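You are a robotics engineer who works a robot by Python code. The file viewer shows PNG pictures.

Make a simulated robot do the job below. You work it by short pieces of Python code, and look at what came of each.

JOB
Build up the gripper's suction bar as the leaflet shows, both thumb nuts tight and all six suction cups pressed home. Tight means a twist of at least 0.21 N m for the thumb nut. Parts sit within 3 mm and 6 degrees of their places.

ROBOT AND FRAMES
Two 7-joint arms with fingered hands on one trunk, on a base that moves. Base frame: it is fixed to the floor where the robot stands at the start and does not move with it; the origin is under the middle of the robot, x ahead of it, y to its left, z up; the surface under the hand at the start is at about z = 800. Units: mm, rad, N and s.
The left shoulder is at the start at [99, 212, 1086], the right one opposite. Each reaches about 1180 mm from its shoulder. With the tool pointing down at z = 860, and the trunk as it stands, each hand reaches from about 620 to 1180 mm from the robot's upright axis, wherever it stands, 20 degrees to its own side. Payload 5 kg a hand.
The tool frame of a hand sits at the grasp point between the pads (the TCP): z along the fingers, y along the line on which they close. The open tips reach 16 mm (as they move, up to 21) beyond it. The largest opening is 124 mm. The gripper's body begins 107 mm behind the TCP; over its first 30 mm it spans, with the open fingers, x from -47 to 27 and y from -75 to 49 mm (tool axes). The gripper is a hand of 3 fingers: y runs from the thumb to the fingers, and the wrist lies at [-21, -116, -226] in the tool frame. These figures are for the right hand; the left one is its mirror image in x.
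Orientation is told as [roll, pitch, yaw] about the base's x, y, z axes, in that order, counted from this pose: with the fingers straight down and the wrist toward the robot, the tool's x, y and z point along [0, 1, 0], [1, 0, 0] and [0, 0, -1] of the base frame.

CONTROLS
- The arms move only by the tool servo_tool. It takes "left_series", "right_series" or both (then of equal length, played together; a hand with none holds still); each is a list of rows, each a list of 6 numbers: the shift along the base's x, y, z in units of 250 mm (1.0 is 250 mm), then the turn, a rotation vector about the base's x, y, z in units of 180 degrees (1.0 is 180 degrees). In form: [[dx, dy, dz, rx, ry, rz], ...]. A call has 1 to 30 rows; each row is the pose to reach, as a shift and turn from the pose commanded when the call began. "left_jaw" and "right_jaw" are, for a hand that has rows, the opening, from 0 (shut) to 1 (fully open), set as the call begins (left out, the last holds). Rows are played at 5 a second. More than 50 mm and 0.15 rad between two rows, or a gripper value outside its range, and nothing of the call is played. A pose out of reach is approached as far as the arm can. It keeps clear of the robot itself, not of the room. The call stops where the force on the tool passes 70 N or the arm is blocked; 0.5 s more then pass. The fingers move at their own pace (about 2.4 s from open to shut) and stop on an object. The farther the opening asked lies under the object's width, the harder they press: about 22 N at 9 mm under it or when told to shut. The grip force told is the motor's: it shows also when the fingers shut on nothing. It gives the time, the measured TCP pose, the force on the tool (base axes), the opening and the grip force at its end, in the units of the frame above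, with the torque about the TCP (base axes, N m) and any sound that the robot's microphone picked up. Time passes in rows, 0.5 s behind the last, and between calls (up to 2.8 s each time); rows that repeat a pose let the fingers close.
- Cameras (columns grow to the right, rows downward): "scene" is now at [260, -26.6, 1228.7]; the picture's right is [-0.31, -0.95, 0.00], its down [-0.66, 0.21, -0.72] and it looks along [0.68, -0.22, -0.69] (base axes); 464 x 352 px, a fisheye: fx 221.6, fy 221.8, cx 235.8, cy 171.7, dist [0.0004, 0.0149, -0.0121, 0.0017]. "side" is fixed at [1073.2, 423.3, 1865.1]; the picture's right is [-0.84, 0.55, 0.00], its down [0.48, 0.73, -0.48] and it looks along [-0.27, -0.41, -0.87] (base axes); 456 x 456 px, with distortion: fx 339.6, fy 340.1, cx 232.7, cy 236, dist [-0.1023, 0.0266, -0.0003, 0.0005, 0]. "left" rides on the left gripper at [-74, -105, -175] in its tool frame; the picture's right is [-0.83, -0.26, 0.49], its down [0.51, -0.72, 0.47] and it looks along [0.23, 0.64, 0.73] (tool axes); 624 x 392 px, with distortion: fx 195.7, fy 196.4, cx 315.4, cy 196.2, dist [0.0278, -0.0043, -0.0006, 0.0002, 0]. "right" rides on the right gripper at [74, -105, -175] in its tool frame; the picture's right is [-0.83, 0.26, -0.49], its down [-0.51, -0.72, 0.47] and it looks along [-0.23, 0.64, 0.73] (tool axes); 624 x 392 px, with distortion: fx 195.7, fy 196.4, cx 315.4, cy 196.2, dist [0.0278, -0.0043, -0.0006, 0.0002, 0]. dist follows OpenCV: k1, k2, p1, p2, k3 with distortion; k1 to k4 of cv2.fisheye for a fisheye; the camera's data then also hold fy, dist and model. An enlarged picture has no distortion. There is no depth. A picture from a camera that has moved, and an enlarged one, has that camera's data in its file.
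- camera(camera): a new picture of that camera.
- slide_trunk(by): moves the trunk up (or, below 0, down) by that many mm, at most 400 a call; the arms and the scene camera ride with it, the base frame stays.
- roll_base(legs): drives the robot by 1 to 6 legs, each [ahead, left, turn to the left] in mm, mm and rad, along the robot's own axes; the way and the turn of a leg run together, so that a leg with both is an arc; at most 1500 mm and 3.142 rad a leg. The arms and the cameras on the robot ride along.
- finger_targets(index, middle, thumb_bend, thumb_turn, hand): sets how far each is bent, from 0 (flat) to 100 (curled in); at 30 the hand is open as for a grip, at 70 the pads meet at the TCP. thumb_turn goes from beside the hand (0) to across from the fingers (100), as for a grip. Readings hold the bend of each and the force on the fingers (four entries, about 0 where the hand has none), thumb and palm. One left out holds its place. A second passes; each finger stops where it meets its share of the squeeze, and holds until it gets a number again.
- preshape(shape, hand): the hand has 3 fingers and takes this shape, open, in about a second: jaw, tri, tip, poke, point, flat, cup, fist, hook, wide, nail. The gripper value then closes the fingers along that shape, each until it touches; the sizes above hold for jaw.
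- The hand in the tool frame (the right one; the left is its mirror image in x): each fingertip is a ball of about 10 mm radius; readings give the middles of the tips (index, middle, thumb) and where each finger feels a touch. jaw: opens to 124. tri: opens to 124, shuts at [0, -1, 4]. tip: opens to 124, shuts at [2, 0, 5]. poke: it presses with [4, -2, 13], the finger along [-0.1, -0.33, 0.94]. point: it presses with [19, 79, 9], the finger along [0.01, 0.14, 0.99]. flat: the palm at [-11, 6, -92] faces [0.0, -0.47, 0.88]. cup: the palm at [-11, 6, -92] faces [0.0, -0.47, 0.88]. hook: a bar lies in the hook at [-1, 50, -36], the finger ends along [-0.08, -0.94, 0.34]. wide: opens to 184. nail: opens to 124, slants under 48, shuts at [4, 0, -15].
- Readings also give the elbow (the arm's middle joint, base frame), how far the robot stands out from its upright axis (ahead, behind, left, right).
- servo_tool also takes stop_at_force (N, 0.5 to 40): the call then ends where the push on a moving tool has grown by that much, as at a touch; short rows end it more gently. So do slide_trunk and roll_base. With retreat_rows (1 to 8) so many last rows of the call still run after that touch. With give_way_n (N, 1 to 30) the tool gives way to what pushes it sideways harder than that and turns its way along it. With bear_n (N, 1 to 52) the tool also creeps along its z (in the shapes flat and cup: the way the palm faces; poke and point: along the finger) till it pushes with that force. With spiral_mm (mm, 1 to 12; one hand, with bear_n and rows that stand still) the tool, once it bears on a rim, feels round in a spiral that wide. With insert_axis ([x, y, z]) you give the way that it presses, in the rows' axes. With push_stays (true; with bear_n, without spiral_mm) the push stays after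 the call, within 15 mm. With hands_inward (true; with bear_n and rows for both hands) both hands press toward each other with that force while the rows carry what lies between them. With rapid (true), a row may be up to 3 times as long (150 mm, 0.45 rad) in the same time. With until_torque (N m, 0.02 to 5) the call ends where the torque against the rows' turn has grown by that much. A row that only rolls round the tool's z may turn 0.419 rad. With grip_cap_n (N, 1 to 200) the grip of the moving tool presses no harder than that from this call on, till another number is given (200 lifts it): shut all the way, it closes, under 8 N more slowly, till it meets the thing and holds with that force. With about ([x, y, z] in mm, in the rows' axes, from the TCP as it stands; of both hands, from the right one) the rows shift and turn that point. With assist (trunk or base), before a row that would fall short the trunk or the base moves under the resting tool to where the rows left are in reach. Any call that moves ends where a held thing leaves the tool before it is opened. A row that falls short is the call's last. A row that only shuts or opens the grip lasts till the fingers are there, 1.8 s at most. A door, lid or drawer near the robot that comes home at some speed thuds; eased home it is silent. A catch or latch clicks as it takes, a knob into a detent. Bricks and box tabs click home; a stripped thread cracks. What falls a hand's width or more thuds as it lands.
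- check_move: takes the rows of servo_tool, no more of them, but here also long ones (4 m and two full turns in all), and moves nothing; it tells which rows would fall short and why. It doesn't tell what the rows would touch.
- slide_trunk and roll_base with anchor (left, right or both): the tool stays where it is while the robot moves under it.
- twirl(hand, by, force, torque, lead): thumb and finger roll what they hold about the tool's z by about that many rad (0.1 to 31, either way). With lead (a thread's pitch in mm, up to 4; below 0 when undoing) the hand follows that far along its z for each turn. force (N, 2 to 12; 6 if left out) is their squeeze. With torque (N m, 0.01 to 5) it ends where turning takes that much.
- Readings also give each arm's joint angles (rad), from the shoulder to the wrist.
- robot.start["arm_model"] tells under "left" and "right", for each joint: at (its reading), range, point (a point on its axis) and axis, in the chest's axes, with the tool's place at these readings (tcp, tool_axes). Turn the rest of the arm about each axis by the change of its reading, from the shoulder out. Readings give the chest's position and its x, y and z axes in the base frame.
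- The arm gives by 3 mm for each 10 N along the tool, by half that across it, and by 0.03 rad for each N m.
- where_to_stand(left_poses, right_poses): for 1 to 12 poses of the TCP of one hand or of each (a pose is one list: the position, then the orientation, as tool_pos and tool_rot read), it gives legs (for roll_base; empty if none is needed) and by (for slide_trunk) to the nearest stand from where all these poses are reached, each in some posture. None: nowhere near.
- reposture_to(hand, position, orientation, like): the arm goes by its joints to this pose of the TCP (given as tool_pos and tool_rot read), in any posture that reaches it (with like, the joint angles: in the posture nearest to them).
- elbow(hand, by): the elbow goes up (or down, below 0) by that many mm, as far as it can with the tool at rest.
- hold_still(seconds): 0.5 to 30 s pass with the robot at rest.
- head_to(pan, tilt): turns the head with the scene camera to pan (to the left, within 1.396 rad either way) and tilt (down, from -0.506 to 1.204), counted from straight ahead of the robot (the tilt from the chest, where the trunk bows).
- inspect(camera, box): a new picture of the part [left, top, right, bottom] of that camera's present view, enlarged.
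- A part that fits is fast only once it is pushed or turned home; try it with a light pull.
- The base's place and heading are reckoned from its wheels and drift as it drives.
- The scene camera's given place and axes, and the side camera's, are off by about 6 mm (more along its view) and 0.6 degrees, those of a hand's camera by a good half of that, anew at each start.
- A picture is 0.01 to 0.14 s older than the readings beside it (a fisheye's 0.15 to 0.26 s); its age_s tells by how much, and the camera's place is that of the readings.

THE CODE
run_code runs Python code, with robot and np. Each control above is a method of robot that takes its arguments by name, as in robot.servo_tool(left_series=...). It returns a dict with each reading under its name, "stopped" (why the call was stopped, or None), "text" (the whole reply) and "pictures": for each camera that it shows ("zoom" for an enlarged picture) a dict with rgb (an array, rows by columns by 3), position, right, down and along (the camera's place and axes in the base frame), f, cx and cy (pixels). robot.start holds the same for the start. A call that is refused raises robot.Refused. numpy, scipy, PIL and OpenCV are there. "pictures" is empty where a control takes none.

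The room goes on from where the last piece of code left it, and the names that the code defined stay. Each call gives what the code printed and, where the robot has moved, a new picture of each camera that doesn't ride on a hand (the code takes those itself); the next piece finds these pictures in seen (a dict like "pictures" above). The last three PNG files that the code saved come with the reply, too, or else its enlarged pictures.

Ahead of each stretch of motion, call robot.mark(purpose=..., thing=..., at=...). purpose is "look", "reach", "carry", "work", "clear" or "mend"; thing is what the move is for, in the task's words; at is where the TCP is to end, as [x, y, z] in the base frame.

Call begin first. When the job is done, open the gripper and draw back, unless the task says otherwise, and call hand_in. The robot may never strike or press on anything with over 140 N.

Request:
begin()

```text
The code runs in /workdir/runs/start0.
time_s: 0.0
left_tool_pos: [686.7, 92.5, 1180.6]
left_tool_rot: [0.0, 0.0, 0.001]
left_ft_force: [1.0, -0.4, 0.4]
left_wrist_torque: [0.01, -0.02, 0.02]
left_finger_gap: 123.4
left_gripper_force: 0.0
left_shape: jaw
left_bend: [30.0, 30.0, 30.0, 97.0]
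left_finger forces: [0.0, 0.0, 0.1, 0.1, 0.0, 0.0]
left_fingertips: [[-9.6, 70.2, 4.3], [15.8, 71.2, 4.9], [0.2, -71.7, 2.9]]
left_joint angles: [2.267, 0.604, -0.895, 1.946, 1.211, -2.011, 1.098]
left_elbow: [506.1, 457.1, 1132.7]
right_tool_pos: [673.5, -540.4, 1123.6]
right_tool_rot: [-0.001, -0.002, 0.001]
right_ft_force: [0.4, -0.3, -0.9]
right_wrist_torque: [-0.02, 0.01, 0.01]
right_finger_gap: 123.7
right_gripper_force: 0.0
right_shape: jaw
right_bend: [30.0, 30.0, 30.0, 97.0]
right_finger forces: [0.0, 0.0, 0.1, 0.0, 0.0, 0.0]
right_fingertips: [[8.7, 71.2, 4.0], [-16.5, 72.0, 4.9], [1.0, -72.2, 2.1]]
right_joint angles: [0.649, 1.953, 0.229, 1.787, 1.806, -1.094, 0.323]
right_elbow: [127.7, -652.5, 1270.3]
trunk travel left (down, up): [-275.0, 288.0]
robot x, y, heading: [-1.0, 0.9, 0.003]
stands out: [783.0, 297.0, 552.0, 739.0]
chest position: [82.9, -0.1, 1098.7]
chest axes: [[0.8074, 0.0, -0.59], [0.0, 1.0, 0.0], [0.59, 0.0, 0.8074]]
head pan, tilt: [-0.312, 0.768]
at 0 s; pictures: scene, side
```

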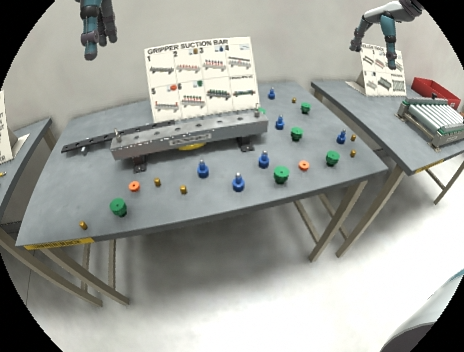

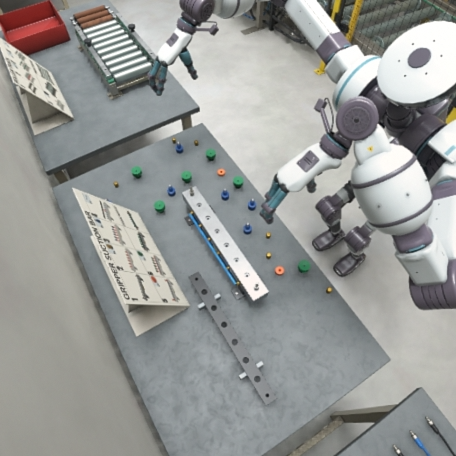

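```python
from PIL import Image
import cv2, json
print(robot.start.keys())
def save(p, name, scale=1):
    im = Image.fromarray(np.asarray(p['rgb']).astype(np.uint8))
    if scale!=1: im = im.resize((int(im.width*scale), int(im.height*scale)), Image.LANCZOS)
    im.save(name)
    return name
r = robot.inspect(camera='scene', box=[135,30,270,130])
p = r['pictures']['zoom']
print(r['text'])
print({k:(v if k!='rgb' else np.shape(v)) for k,v in p.items()})
save(p,'leaf.png')
```

```text
dict_keys(['stopped', 'text', 'time_s', 'left_tool_pos', 'left_tool_rot', 'left_ft_force', 'left_wrist_torque', 'left_finger_gap', 'left_gripper_force', 'left_shape', 'left_bend', 'left_finger forces', 'left_fingertips', 'left_joint angles', 'left_elbow', 'right_tool_pos', 'right_tool_rot', 'right_ft_force', 'right_wrist_torque', 'right_finger_gap', 'right_gripper_force', 'right_shape', 'right_bend', 'right_finger forces', 'right_fingertips', 'right_joint angles', 'right_elbow', 'trunk travel left (down, up)', 'robot x, y, heading', 'stands out', 'chest position', 'chest axes', 'head pan, tilt', 'pictures', 'arm_model'])
2.77 times; it has an f, cx and cy of its own
{'position': array([ 260. ,  -26.6, 1228.7]), 'right': array([-0.3078, -0.9514,  0.    ]), 'down': array([-0.6606,  0.2137, -0.7197]), 'along': array([ 0.6848, -0.2216, -0.6943]), 'f': 613.4, 'cx': 353.0, 'cy': 538.7, 'age_s': 0.24, 'rgb': (464, 464, 3)}
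at 0 s; pictures: leaf.png
```

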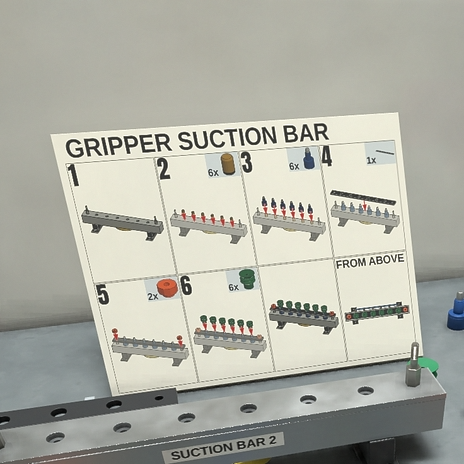

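```python
def zoom(cam, box, name=None, scale=2):
    r = robot.inspect(camera=cam, box=list(box))
    p = r['pictures']['zoom']
    if name: save(p,name,scale)
    return p
p1=zoom('scene',[146,44,204,102],'l1.png')
p2=zoom('scene',[198,38,256,96],'l2.png')
p3=zoom('scene',[148,70,206,128],'l3.png')
```

```text
at 0 s; pictures: l1.png, l2.png, l3.png
```

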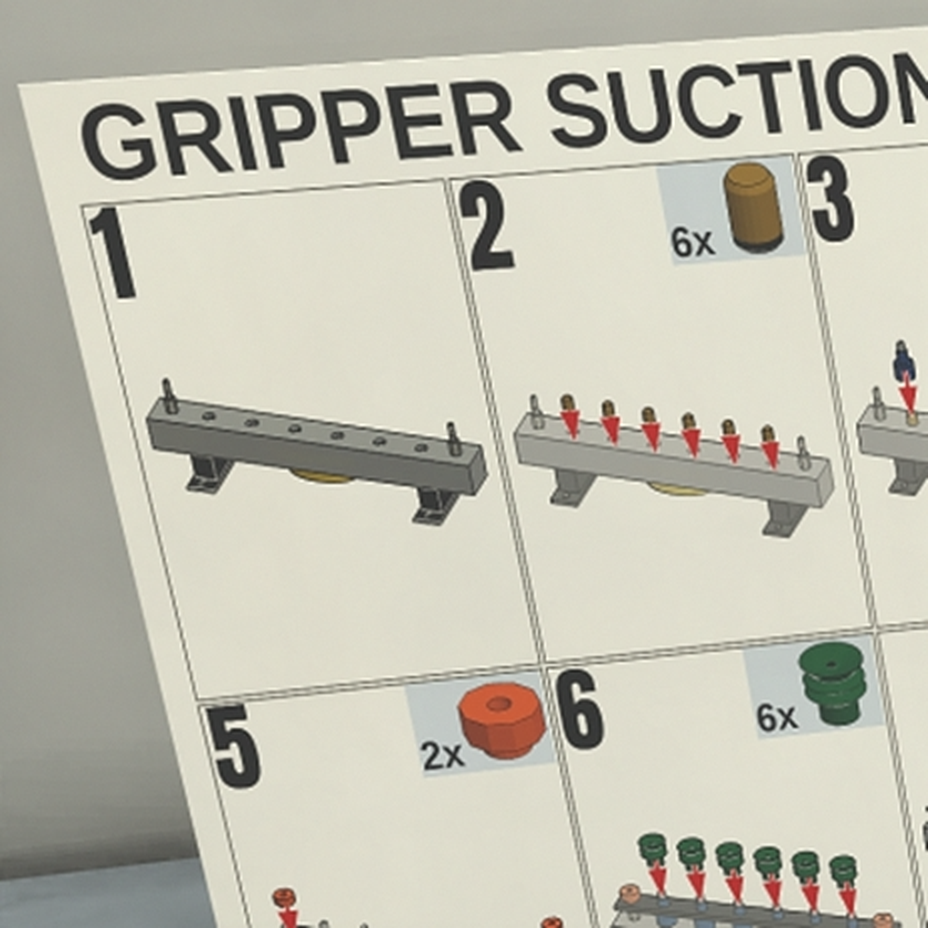

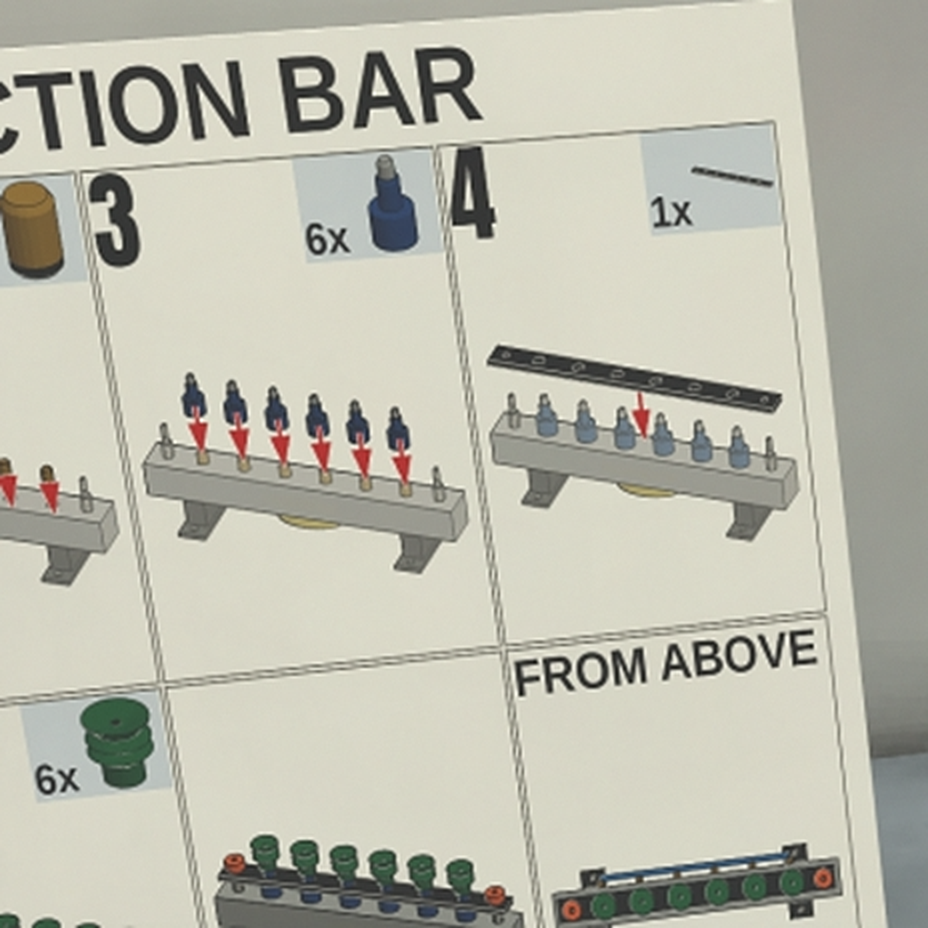

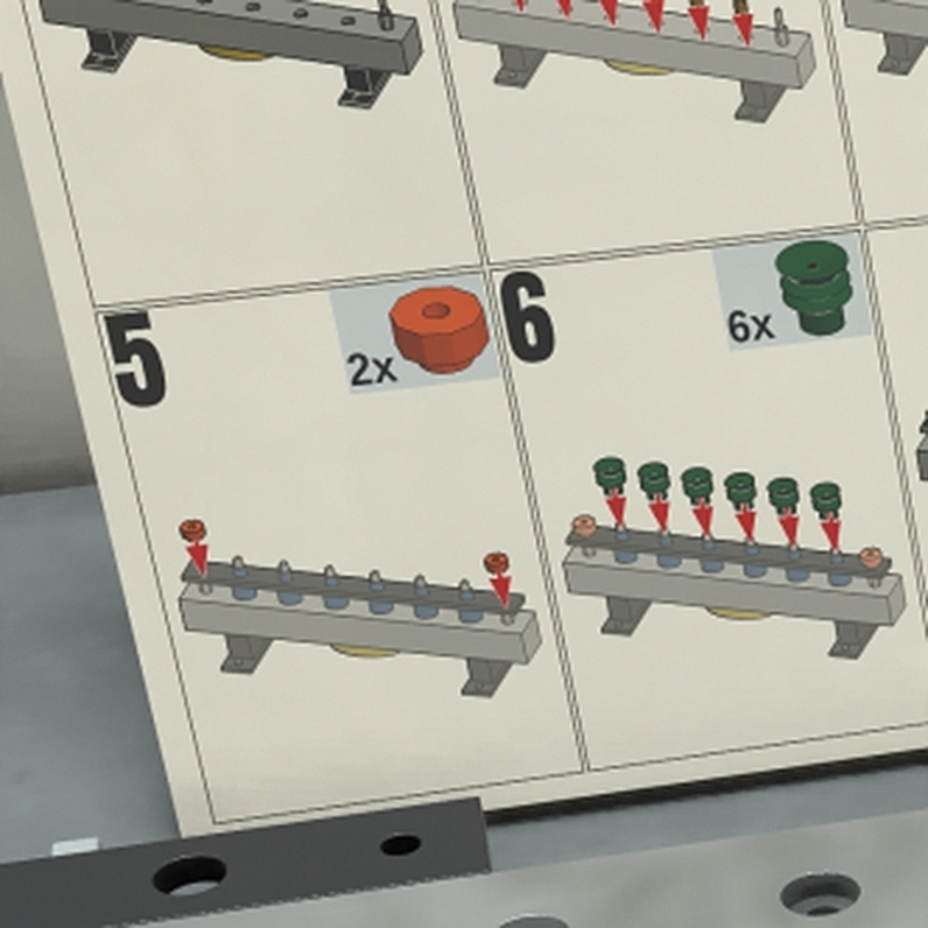

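```python
p4=zoom('scene',[203,66,261,124],'l4.png')
p5=zoom('side',[90,115,290,315],'s1.png')
p6=zoom('side',[165,220,365,420],'s2.png')
print(seen.keys() if 'seen' in globals() else None)
print(json.dumps(robot.start['arm_model'],default=lambda a:np.round(a,3).tolist()))
```

```text
dict_keys(['scene', 'side'])
{"left": {"at": [2.26666, 0.60353, -0.8957, 1.94534, 1.21143, -2.0101, 1.09834], "range": [[-1.15192, 2.96706], [-0.40143, 2.56563], [-2.56563, 2.56563], [0.03491, 2.51327], [-2.86234, 2.86234], [-2.00713, 2.00713], [-3.00197, 3.00197]], "point": [[20.0, 127.9, 0.0], [20.0, 211.7, 0.0], [110.7, 293.2, 75.7], [320.1, 460.1, 279.9], [299.8, 356.8, 380.7], [213.5, 114.8, 536.1], [266.1, 114.8, 520.2]], "axis": [[0.0, -1.0, 0.0], [-0.641, 0.0, 0.7675], [-0.6319, -0.5675, -0.5278], [0.7727, -0.5145, -0.3719], [0.2876, 0.8059, -0.5176], [-0.2581, -0.4552, -0.8522], [-0.9571, 0.0, 0.2899]], "slides": [false, false, false, false, false, false, false], "tcp": [440.0, 93.4, 422.4], "tool_axes": [[-0.0001, 1.0, -0.0001], [0.8075, 0.0001, 0.5899], [0.5899, 0.0, -0.8075]]}, "right": {"at": [0.64839, 1.95233, 0.22794, 1.78704, 1.80676, -1.09467, 0.32201], "range": [[-1.15192, 2.96706], [-0.40143, 2.56563], [-2.56563, 2.56563], [0.03491, 2.51327], [-2.86234, 2.86234], [-2.00713, 2.00713], [-3.00197, 3.00197]], "point": [[20.0, -128.0, 0.0], [20.0, -211.7, 0.0], [-12.3, -344.9, 42.6], [-64.3, -652.7, 169.1], [29.3, -644.9, 280.6], [234.4, -560.4, 483.1], [287.0, -560.4, 467.2]], "axis": [[0.0, -1.0, 0.0], [-0.797, 0.0, -0.604], [-0.2249, -0.9281, 0.2968], [-0.7261, 0.3628, 0.5841], [0.6829, 0.2813, 0.6742], [0.0916, -0.9486, 0.3029], [0.9571, -0.0001, -0.2896]], "slides": [false, false, false, false, false, false, false], "tcp": [460.9, -539.1, 369.4], "tool_axes": [[0.0001, 1.0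, 0.0], [0.8073, -0.0001, 0.5901], [0.5901, 0.0, -0.8073]]}}
at 0 s; pictures: l4.png, s1.png, s2.png
```

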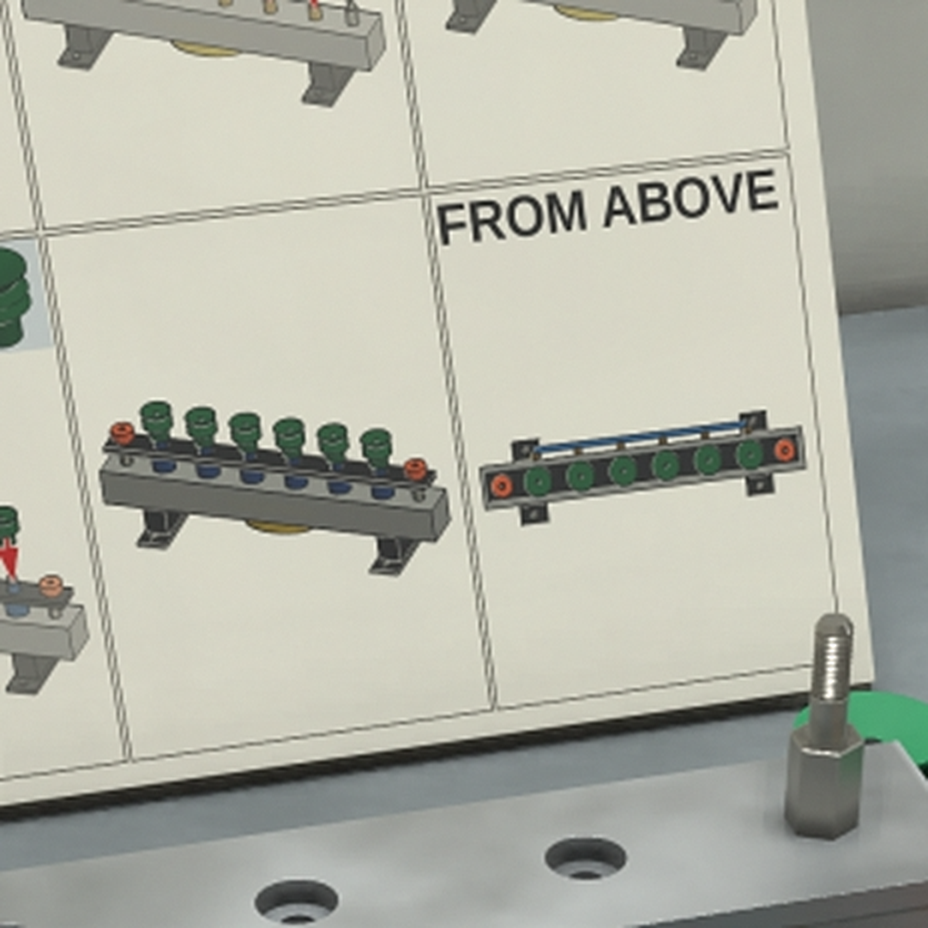

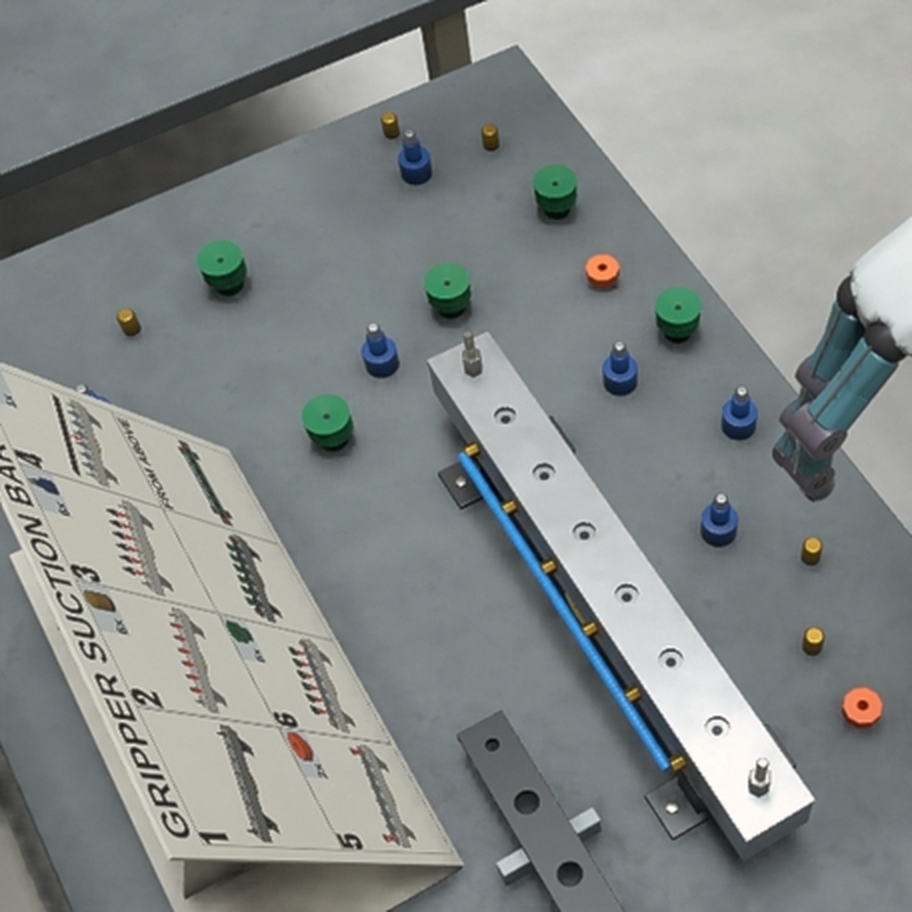

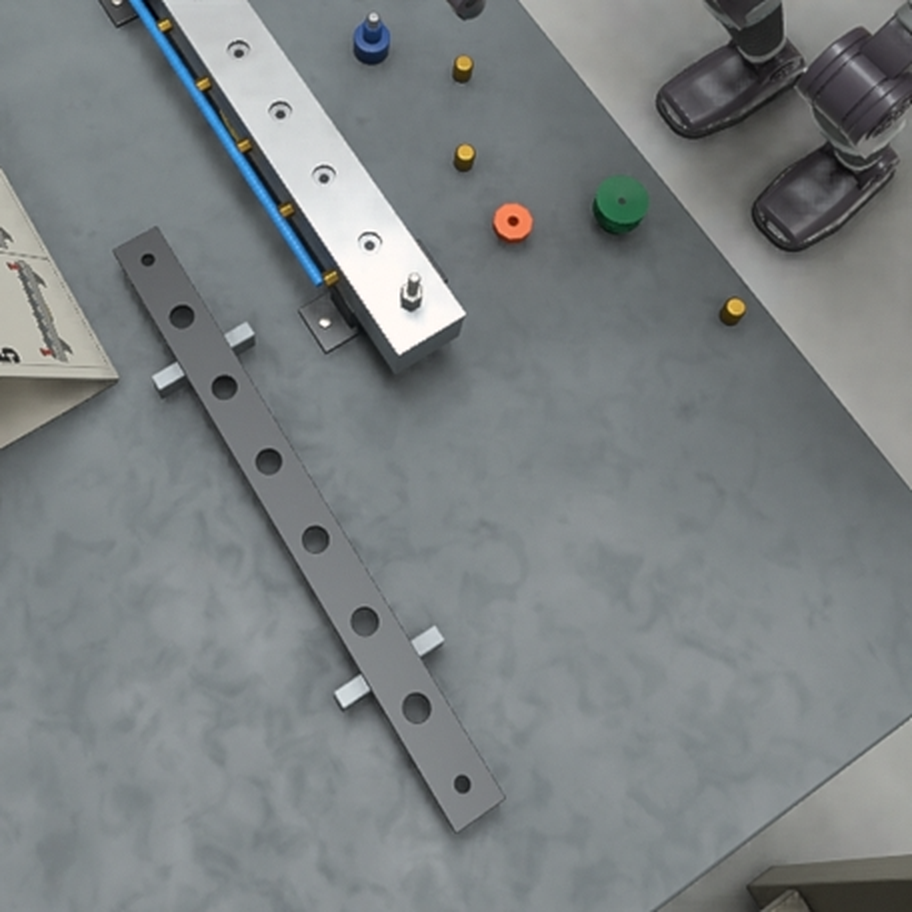

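```python
def cam(c, name=None, scale=2):
    r = robot.camera(camera=c)
    p = r['pictures'][c]
    if name: save(p,name,scale)
    return p
pl0=cam('left','left0.png'); pr0=cam('right','right0.png')
for p in (pl0,pr0,seen['scene'],seen['side']):
    print({k:(v if k!='rgb' else np.shape(v)) for k,v in p.items()})
sc0=cam('scene','scene0.png',3)
```

```text
{'position': array([ 580.4,   19.2, 1354. ]), 'right': array([-0.2608, -0.8307, -0.492 ]), 'down': array([-0.7212,  0.5064, -0.4728]), 'along': array([ 0.6418,  0.2316, -0.7311]), 'f': 195.7, 'cx': 315.4, 'cy': 196.2, 'fy': 196.4, 'dist': array([ 0.0278, -0.0043, -0.0006,  0.0002,  0.    ]), 'model': 'radial', 'age_s': 0.037, 'rgb': (392, 624, 3)}
{'position': array([ 567.1, -465.7, 1300.2]), 'right': array([ 0.2605, -0.8299,  0.4933]), 'down': array([-0.7212, -0.507 , -0.4721]), 'along': array([ 0.6419, -0.2328, -0.7306]), 'f': 195.7, 'cx': 315.4, 'cy': 196.2, 'fy': 196.4, 'dist': array([ 0.0278, -0.0043, -0.0006,  0.0002,  0.    ]), 'model': 'radial', 'age_s': 0.04, 'rgb': (392, 624, 3)}
{'position': array([ 260. ,  -26.6, 1228.7]), 'right': array([-0.3078, -0.9514,  0.    ]), 'down': array([-0.6606,  0.2137, -0.7197]), 'along': array([ 0.6848, -0.2216, -0.6943]), 'f': 221.6, 'cx': 235.8, 'cy': 171.7, 'fy': 221.8, 'dist': array([ 0.0004,  0.0149, -0.0121,  0.0017]), 'model': 'fisheye', 'age_s': 0.24, 'rgb': (352, 464, 3)}
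{'position': array([1073.2,  423.3, 1865.1]), 'right': array([-0.8357,  0.5493,  0.    ]), 'down': array([ 0.4805,  0.731 , -0.4846]), 'along': array([-0.2662, -0.405 , -0.8747]), 'f': 339.6, 'cx': 232.7, 'cy': 236.0, 'fy': 340.1, 'dist': array([-0.1023,  0.0266, -0.0003,  0.0005,  0.    ]), 'model': 'radial', 'age_s': 0.024, 'rgb': (456, 456, 3)}
at 0 s; pictures: left0.png, right0.png, scene0.png
```

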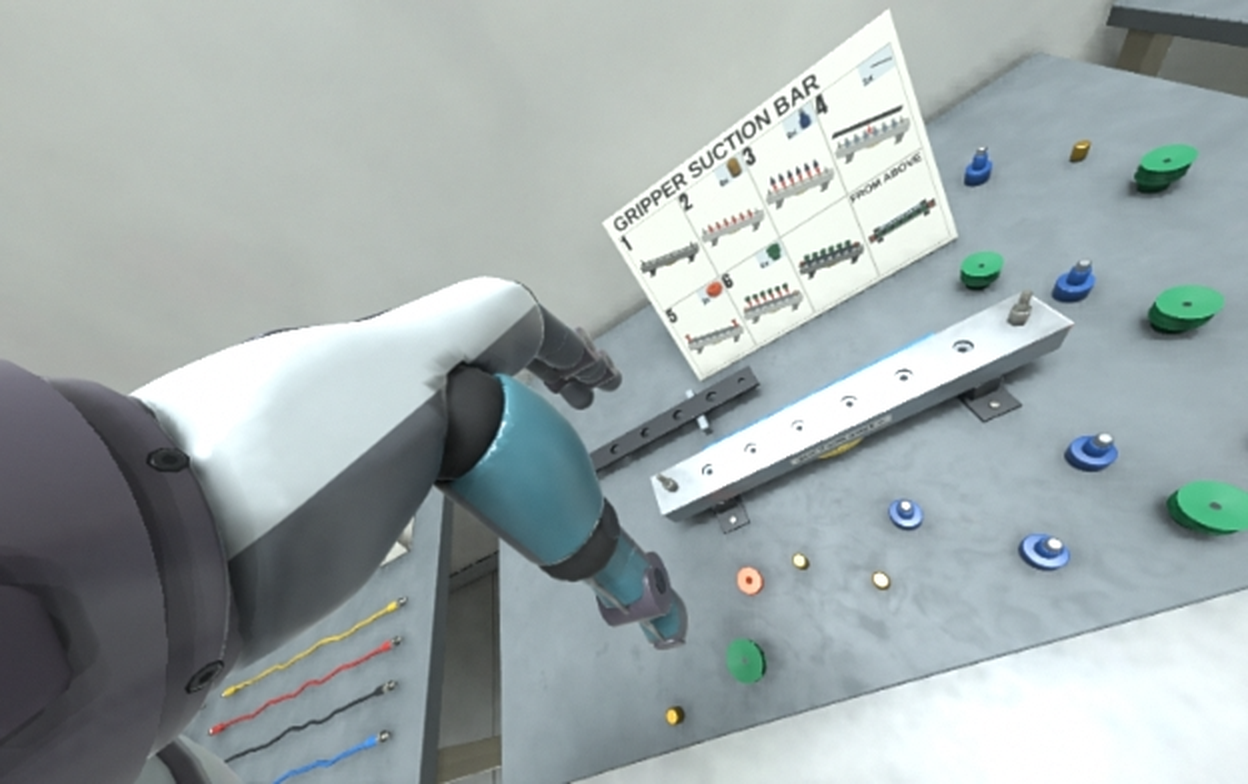

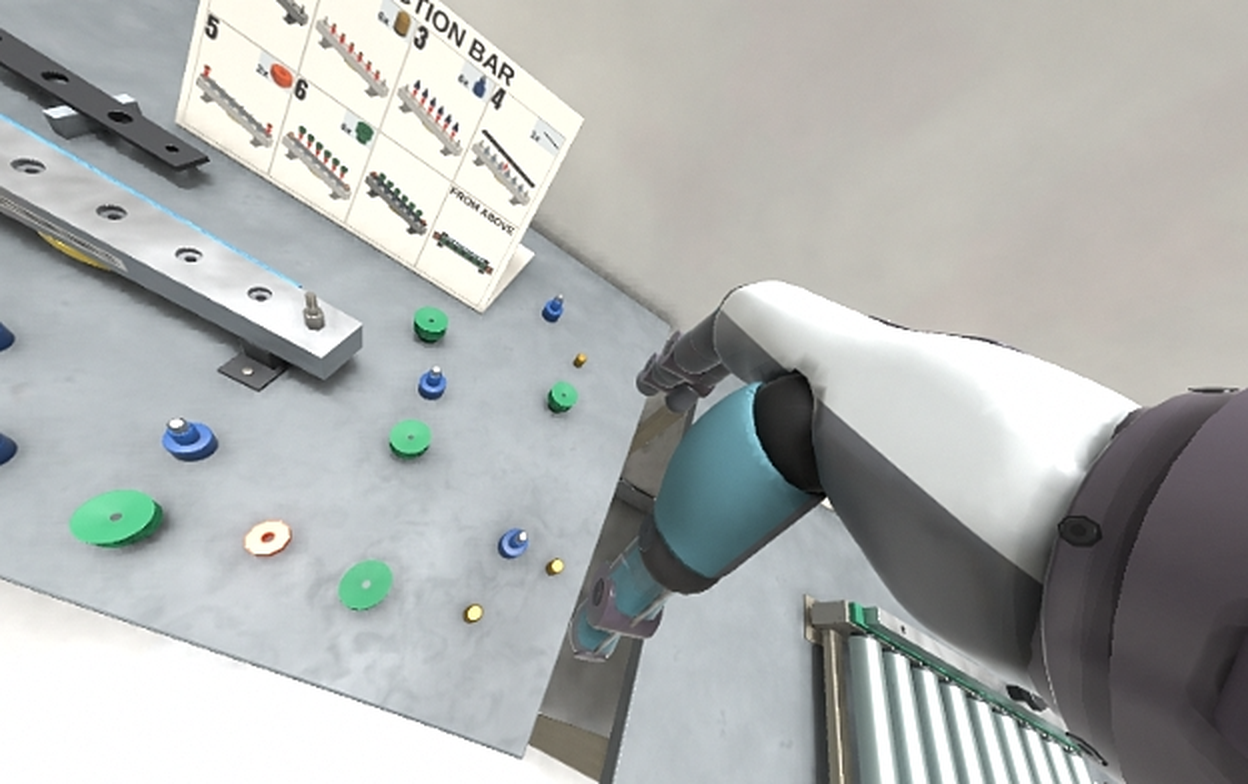

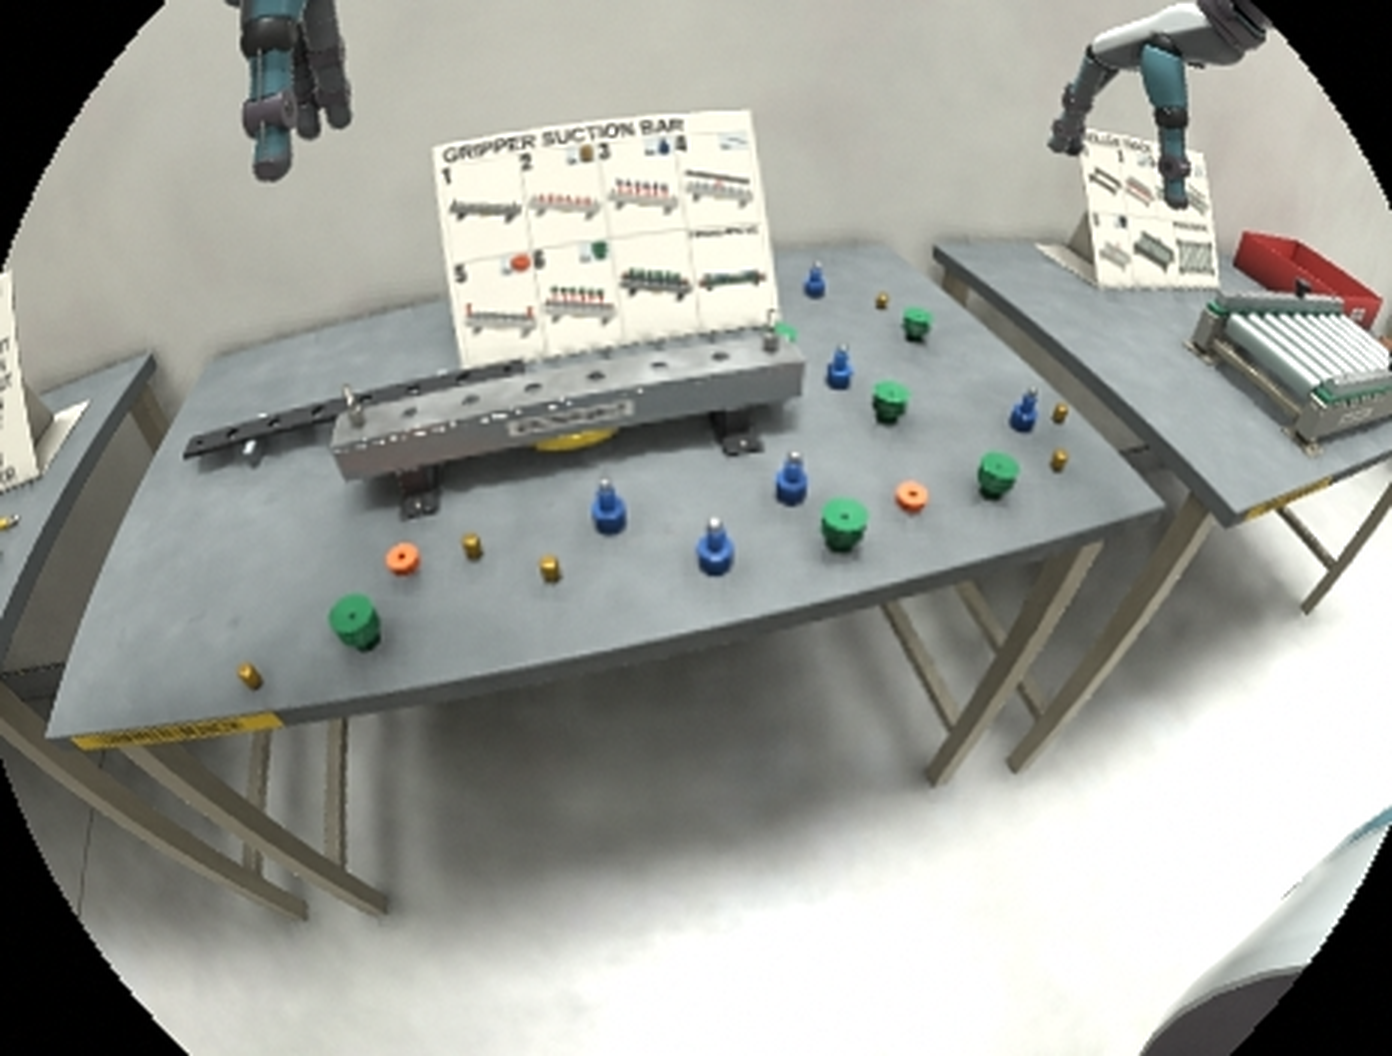

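```python
from scipy.spatial.transform import Rotation as Rot
from scipy.optimize import least_squares
from PIL import ImageDraw
np.set_printoptions(precision=2, suppress=True, linewidth=150)
def camR(p):
    M = np.array([p['right'],p['down'],p['along']],float)
    U,_,Vt = np.linalg.svd(M); return U@Vt
def Kof(p): return np.array([[p['f'],0,p['cx']],[0,p.get('fy',p['f']),p['cy']],[0,0,1.]])
def proj(p, X):
    X=np.atleast_2d(np.asarray(X,float)); Xc=(X-np.asarray(p['position']))@camR(p).T
    m=p.get('model')
    if m=='fisheye':
        uv,_=cv2.fisheye.projectPoints(Xc.reshape(-1,1,3),np.zeros(3),np.zeros(3),Kof(p),np.asarray(p['dist'],float))
    else:
        uv,_=cv2.projectPoints(Xc.reshape(-1,1,3),np.zeros(3),np.zeros(3),Kof(p),np.asarray(p.get('dist',np.zeros(5)),float))
    return uv.reshape(-1,2)
def ray(p, uv):
    uv=np.asarray(uv,float).reshape(-1,1,2)
    m=p.get('model')
    if m=='fisheye': n=cv2.fisheye.undistortPoints(uv,Kof(p),np.asarray(p['dist'],float))
    else: n=cv2.undistortPointsIter(uv,Kof(p),np.asarray(p.get('dist',np.zeros(5)),float),None,None,(3,100,1e-9))
    n=n.reshape(-1,2); d=np.c_[n,np.ones(len(n))]@camR(p); d/=np.linalg.norm(d,axis=1,keepdims=True)
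    return d[0] if len(d)==1 else d
def onz(p,uv,z):
    d=ray(p,uv); o=np.asarray(p['position'],float)
    return o+d*((z-o[2])/d[...,2])[...,None] if d.ndim>1 else o+d*(z-o[2])/d[2]
def tri(obs):
    A=np.zeros((3,3)); b=np.zeros(3)
    rs=[]
    for p,uv in obs:
        d=ray(p,uv); o=np.asarray(p['position'],float); P=np.eye(3)-np.outer(d,d); A+=P; b+=P@o; rs.append((P,o))
    X=np.linalg.solve(A,b)
    return X,[round(float(np.linalg.norm(P@(X-o))),1) for P,o in rs]
sd0=seen['side']
def S(x,y): return (sc0,(x/3-.33,y/3-.33))
def L(x,y): return (pl0,(x/2-.25,y/2-.25))
def R_(x,y): return (pr0,(x/2-.25,y/2-.25))
def D1(x,y): return (p5,(x/2-.25,y/2-.25))
def D2(x,y): return (p6,(x/2-.25,y/2-.25))
rough={
'F1':[S(248,670),L(675,715),D2(733,305)],
'F2':[S(472,540),L(800,561),D1(813,634)],
'F3':[S(550,562),L(881,580),D1(812,544)],
'F4':[S(1060,454),R_(473,613),D1(490,129)],
'F5':[S(1061,407),R_(556,566),D1(389,118)],
'F6':[S(882,295),R_(581,357),D1(127,314),L(1082,144)],
'H1':[S(604,481),L(906,507),D1(721,499)],
'H2':[S(714,521),L(1055,544),D1(741,392)],
'H3':[S(795,455),L(1104,438),R_(176,424),D1(619,347)],
'H4':[S(1034,390),R_(522,536),D1(409,134)],
'H5':[S(842,346),L(1085,264),R_(436,370),D1(374,328)],
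'H6':[S(817,263),L(982,149),R_(561,297)],
'C1':[S(353,613),L(746,661),D2(622,201)],
'C2':[S(845,516),L(1215,506),R_(115,517),D1(678,309)],
'C3':[S(999,466),R_(366,584),D1(555,184)],
'C4':[S(891,392),L(1187,303),R_(410,437),D1(447,284)],
'C5':[S(918,316),L(1169,160),R_(563,396),D1(220,260)],
'C6':[L(982,265),R_(430,321),D1(326,416)],
'N1':[S(403,556),L(749,580),D1(862,705)],
'N2':[S(912,493),R_(268,537),D1(602,267)],
'B1':[S(409,412),L(708,470),D1(717,726)],
'B2':[S(470,399),L(751,448),D1(671,658)],
'B3':[S(533,387),L(798,425),D1(627,593),R_(27,166)],
'B4':[S(596,376),L(849,401),D1(584,531),R_(110,212)],
'B5':[S(659,366),L(904,375),D1(544,472),R_(188,255)],
'B6':[S(720,356),L(963,346),D1(505,415),R_(260,294)],
'T1':[S(346,387),L(660,476),D1(763,763)],
'T2':[S(772,312),L(1027,293),D1(468,334),R_(310,295)],
'P7':[S(514,369),L(741,381),D2(148,260),R_(172,149)],
'P6':[S(463,378),L(711,397),D2(182,316),R_(120,117)],
'P5':[S(415,387),L(679,414),D2(225,387),R_(54,77)],
'P1':[S(234,432),D2(417,708)],
'P0':[S(200,440),D2(462,784)],
}
P0={}
for k,o in rough.items():
    X,res=tri(o); P0[k]=X; print(k,X,res)
```

```text
F1 [599.93 271.59 818.84] [7.6, 5.5, 5.5]
F2 [690.43  59.79 820.77] [9.4, 5.6, 6.1]
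F3 [643.79  -5.2  820.73] [9.2, 5.0, 6.3]
F4 [ 627.54 -537.42  821.66] [9.3, 5.2, 10.5]
F5 [ 699.79 -602.29  822.43] [10.7, 4.9, 11.3]
F6 [1002.92 -518.02  825.26] [14.4, 7.0, 9.8, 1.9]
H1 [691.42 -65.09 852.79] [9.9, 5.5, 7.3]
H2 [ 618.75 -141.45  851.03] [8.5, 4.2, 7.5]
H3 [ 674.54 -236.89  848.88] [11.0, 1.8, 8.2, 8.7]
H4 [ 704.16 -546.28  851.99] [11.6, 4.0, 11.5]
H5 [ 837.16 -365.96  851.55] [13.1, 2.2, 6.6, 9.3]
H6 [1056.17 -439.62  862.68] [10.0, 9.1, 6.9]
C1 [621.47 163.71 835.25] [9.1, 6.1, 6.7]
C2 [ 602.94 -255.04  832.2 ] [11.3, 1.6, 8.5, 9.8]
C3 [ 617.6  -435.64  834.62] [10.4, 6.4, 11.3]
C4 [ 757.06 -387.19  835.82] [13.2, 1.5, 7.5, 10.8]
C5 [ 909.9  -518.91  836.84] [14.7, 1.2, 7.4, 10.9]
C6 [ 910.65 -317.76  826.89] [5.4, 5.2, 2.7]
N1 [694.2  126.5  816.97] [9.4, 5.2, 6.3]
N2 [ 626.57 -342.31  816.28] [9.9, 7.2, 10.0]
B1 [813.61 102.91 887.59] [9.9, 5.2, 6.5]
B2 [811.7   41.42 887.94] [10.0, 4.4, 6.9]
B3 [805.17 -20.71 885.87] [12.4, 2.4, 7.8, 10.7]
B4 [803.2  -82.58 885.57] [12.1, 1.9, 7.9, 9.9]
B5 [ 801.18 -144.66  885.06] [12.2, 1.7, 8.2, 8.8]
B6 [ 799.7  -206.82  885.44] [12.3, 1.9, 8.4, 8.2]
T1 [815.13 154.58 930.22] [9.3, 4.4, 6.8]
T2 [ 797.39 -258.75  929.47] [11.5, 2.4, 7.5, 6.7]
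P7 [940.58   4.61 832.92] [18.6, 4.8, 10.1, 10.7]
P6 [942.45  59.13 833.8 ] [13.7, 2.4, 7.6, 11.0]
P5 [943.97 119.07 834.77] [15.3, 0.4, 9.8, 12.4]
P1 [961.95 365.67 837.42] [9.9, 9.9]
P0 [964.14 417.57 839.72] [9.3, 9.3]
at 0 s; pictures: none, as the robot has not moved
```

```python
FULL={'scene':sc0,'side':sd0,'left':pl0,'right':pr0}
def zoom_at(c, uv, half=None):
    p=FULL[c]; H,W=p['rgb'].shape[:2]
    if half is None: half=max(W,H)/12
    u=float(np.clip(uv[0],half,W-half)); v=float(np.clip(uv[1],half,H-half))
    return zoom(c,[int(round(u-half)),int(round(v-half)),int(round(u+half)),int(round(v+half))])
a=zoom('scene',[120,170,170,220],'a.png')
b=zoom('scene',[255,145,310,200],'b.png')
c=zoom('right',[70,180,160,290],'c.png')
for p in (a,b,c): print(p['f'],p['cx'],p['cy'],p['rgb'].shape, p['along'])
```

```text
1658.8 971.3 36.1 (464, 464, 3) [ 0.68 -0.22 -0.69]
1730.9 -145.9 225.3 (464, 464, 3) [ 0.68 -0.22 -0.69]
706.3 1016.5 57.1 (388, 624, 3) [ 0.64 -0.23 -0.73]
at 0 s; pictures: a.png, b.png, c.png
```

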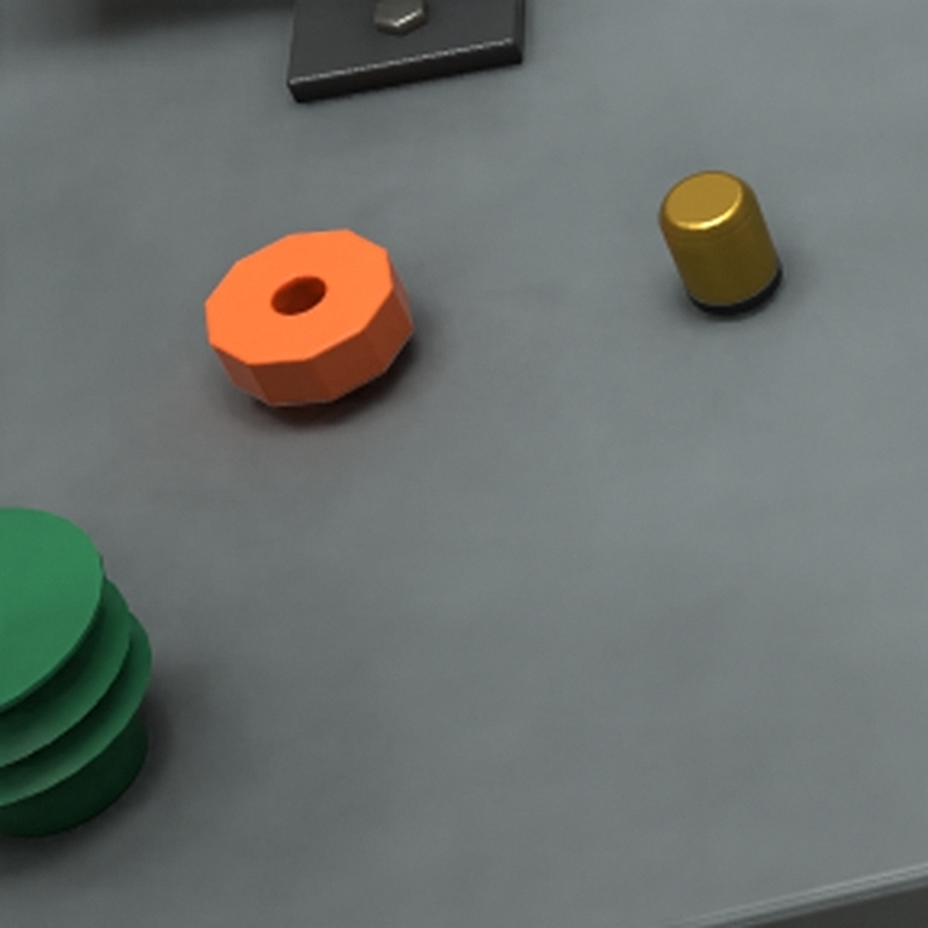

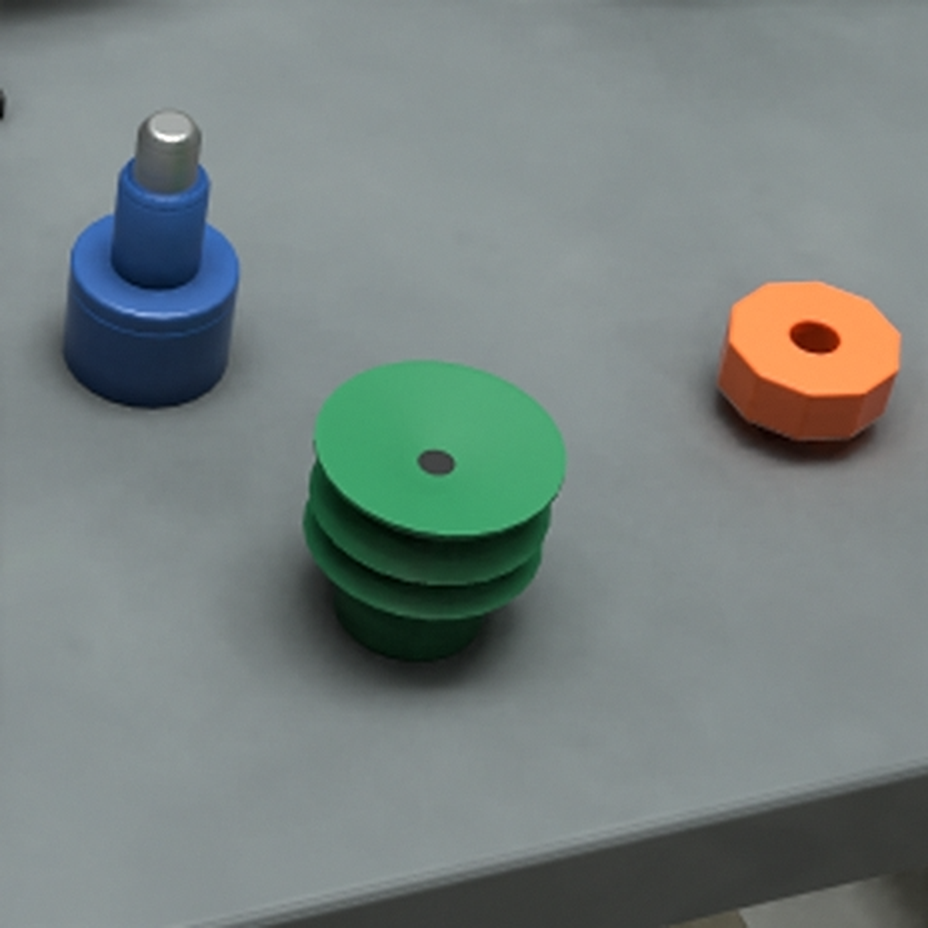

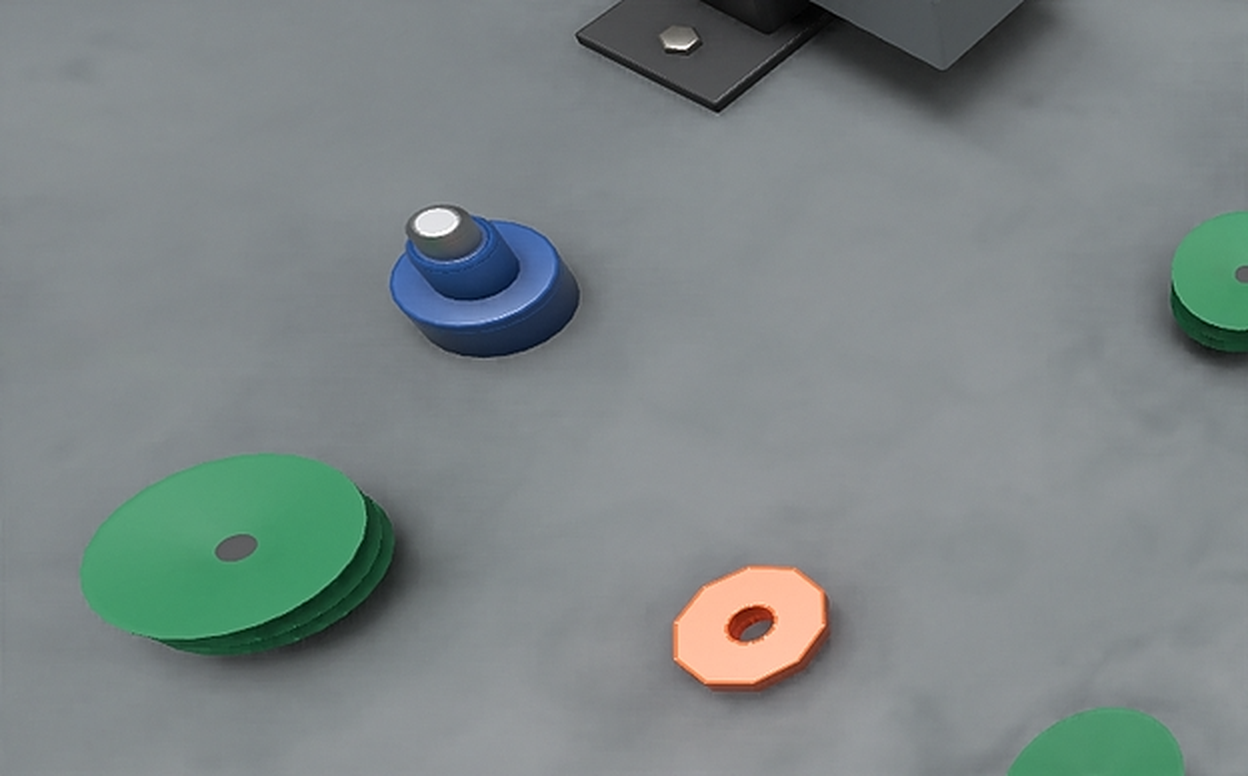

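```python
CN=['scene','side','left','right']
for c in CN: FULL[c]['cam']=c
p5['cam']='side'; p6['cam']='side'
def zoom(camn, box, name=None, scale=2):
    r = robot.inspect(camera=camn, box=[int(round(b)) for b in box])
    p = r['pictures']['zoom']; p['cam']=camn
    if name: save(p,name,scale)
    return p
def cam(c, name=None, scale=2):
    r = robot.camera(camera=c)
    p = r['pictures'][c]; p['cam']=c
    if name: save(p,name,scale)
    return p
CORR={c:np.zeros(6) for c in CN}
def fix(p, corr=None):
    k=(corr or CORR)[p['cam']]
    R0=camR(p); R=Rot.from_rotvec(k[:3]).as_matrix()@R0
    q=dict(p); q['right'],q['down'],q['along']=R; q['position']=np.asarray(p['position'],float)+R0.T@k[3:]
    return q
SIG={'scene':np.array([.007]*3+[4,4,7]),'side':np.array([.007]*3+[4,4,7]),'left':np.array([.004]*3+[2.5,2.5,4]),'right':np.array([.004]*3+[2.5,2.5,4])}
def nrm(p,uv):
    d=camR(p)@ray(p,uv); return d
def BA(obs, P, sig_ang, groups, extra=None):
    keys=list(P.keys()); idx={k:i for i,k in enumerate(keys)}
    rows=[(k,p['cam'],camR(p),np.asarray(p['position'],float),nrm(p,uv)) for k,o in obs.items() for p,uv in o]
    K=np.array([idx[r[0]] for r in rows]); C=np.array([CN.index(r[1]) for r in rows]); R0=np.array([r[2] for r in rows]); O=np.array([r[3] for r in rows]); D=np.array([r[4] for r in rows])
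    def parts(x):
        cc=x[:24].reshape(4,6); X=x[24:].reshape(-1,3)
        v=np.einsum('nij,nj->ni',R0,X[K]-O)-cc[C,3:]
        v=Rot.from_rotvec(cc[C,:3]).apply(v); n=np.linalg.norm(v,axis=1,keepdims=True)
        return cc,X,np.cross(v/n,D),n
    def f(x):
        cc,X,e,n=parts(x)
        out=[(e/sig_ang).ravel()]+[cc[i]/SIG[c] for i,c in enumerate(CN)]
        for g,s in groups:
            z=X[[idx[k] for k in g if k in idx],2]; out.append((z-z.mean())/s)
        if extra: out.append(extra({k:X[idx[k]] for k in keys},cc))
        return np.concatenate(out)
    x0=np.r_[np.concatenate([CORR[c] for c in CN]),np.concatenate([P[k] for k in keys])]
    s=least_squares(f,x0,x_scale=np.r_[np.tile([.001]*3+[1]*3,4),np.ones(3*len(keys))],loss='soft_l1',f_scale=2)
    cc,X,e,n=parts(s.x)
    res=[(rows[i][0],rows[i][1],round(float(np.linalg.norm(e[i])*n[i,0]),2)) for i in range(len(rows))]
    return {c:cc[i] for i,c in enumerate(CN)},{k:X[idx[k]] for k in keys},res,s
groups=[([k for k in P0 if k[0]==t],0.1) for t in 'FHCNBTP']
cc,P1,res,s=BA(rough,P0,0.002,groups)
for c in CN: print(c,np.degrees(cc[c][:3]),cc[c][3:])
for k in P1: print(k,P1[k],[(c[:2],e) for kk,c,e in res if kk==k])
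CORR=cc
```

```text
scene [0.8  0.62 0.35] [ 1.21  4.75 -2.88]
side [-0.33 -0.11  0.14] [-0.4  -0.46 -2.58]
left [ 0.19  0.02 -0.04] [ 1.66 -0.01 -1.16]
right [ 0.11 -0.27 -0.45] [-0.26 -3.17  0.57]
F1 [590.96 272.1  817.9 ] [('sc', 1.19), ('le', 1.15), ('si', 1.27)]
F2 [683.15  60.96 817.91] [('sc', 0.46), ('le', 0.61), ('si', 1.58)]
F3 [636.91  -4.5  817.91] [('sc', 0.49), ('le', 0.63), ('si', 1.15)]
F4 [ 626.29 -537.67  817.91] [('sc', 0.63), ('ri', 0.16), ('si', 1.03)]
F5 [ 699.03 -603.24  817.91] [('sc', 0.49), ('ri', 0.16), ('si', 0.39)]
F6 [1004.99 -519.57  817.92] [('sc', 0.43), ('ri', 0.79), ('si', 2.61), ('le', 1.76)]
H1 [685.44 -64.68 848.24] [('sc', 1.6), ('le', 0.94), ('si', 1.17)]
H2 [ 612.77 -141.53  848.23] [('sc', 0.76), ('le', 0.77), ('si', 0.94)]
H3 [ 672.44 -236.04  848.23] [('sc', 1.01), ('le', 0.57), ('ri', 0.17), ('si', 0.62)]
H4 [ 703.87 -546.25  848.23] [('sc', 2.19), ('ri', 0.75), ('si', 0.39)]
H5 [ 836.54 -365.96  848.23] [('sc', 0.79), ('le', 1.15), ('ri', 0.61), ('si', 0.68)]
H6 [1068.41 -442.08  848.23] [('sc', 0.26), ('le', 0.75), ('ri', 0.46)]
C1 [613.42 164.25 832.65] [('sc', 0.92), ('le', 0.78), ('si', 1.08)]
C2 [ 600.39 -254.2   832.64] [('sc', 0.33), ('le', 0.61), ('ri', 0.53), ('si', 1.99)]
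C3 [ 615.85 -435.25  832.65] [('sc', 0.23), ('ri', 0.21), ('si', 1.39)]
C4 [ 755.75 -387.26  832.65] [('sc', 1.38), ('le', 0.29), ('ri', 0.36), ('si', 1.24)]
C5 [ 909.13 -519.25  832.65] [('sc', 1.24), ('le', 0.64), ('ri', 0.61), ('si', 1.42)]
C6 [ 907.77 -318.59  832.65] [('le', 0.64), ('ri', 0.55), ('si', 0.91)]
N1 [686.87 127.74 813.68] [('sc', 0.26), ('le', 0.26), ('si', 0.59)]
N2 [ 624.82 -341.27  813.68] [('sc', 0.21), ('ri', 0.08), ('si', 0.56)]
B1 [807.71 104.57 883.08] [('sc', 0.29), ('le', 0.1), ('si', 0.89)]
B2 [806.65  42.82 883.08] [('sc', 0.09), ('le', 0.34), ('si', 1.36)]
B3 [804.26 -19.51 883.08] [('sc', 0.13), ('le', 0.84), ('si', 0.92), ('ri', 0.91)]
B4 [801.97 -81.62 883.08] [('sc', 0.36), ('le', 0.46), ('si', 0.54), ('ri', 0.45)]
B5 [ 799.8  -143.95  883.08] [('sc', 0.53), ('le', 0.11), ('si', 0.13), ('ri', 0.3)]
B6 [ 798.64 -206.31  883.08] [('sc', 0.38), ('le', 0.11), ('si', 0.56), ('ri', 0.42)]
T1 [809.09 155.87 926.68] [('sc', 0.94), ('le', 0.68), ('si', 0.59)]
T2 [ 797.   -258.26  926.68] [('sc', 0.62), ('le', 0.24), ('si', 1.68), ('ri', 0.63)]
P7 [939.35   7.34 830.42] [('sc', 7.57), ('le', 1.72), ('si', 1.25), ('ri', 0.56)]
P6 [941.32  60.99 830.42] [('sc', 0.82), ('le', 0.37), ('si', 1.02), ('ri', 0.66)]
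P5 [943.27 120.78 830.43] [('sc', 0.67), ('le', 1.06), ('si', 1.68), ('ri', 1.82)]
P1 [951.44 369.68 830.42] [('sc', 1.04), ('si', 1.27)]
P0 [953.87 422.41 830.42] [('sc', 1.26), ('si', 0.91)]
at 0 s; pictures: none, as the robot has not moved
```

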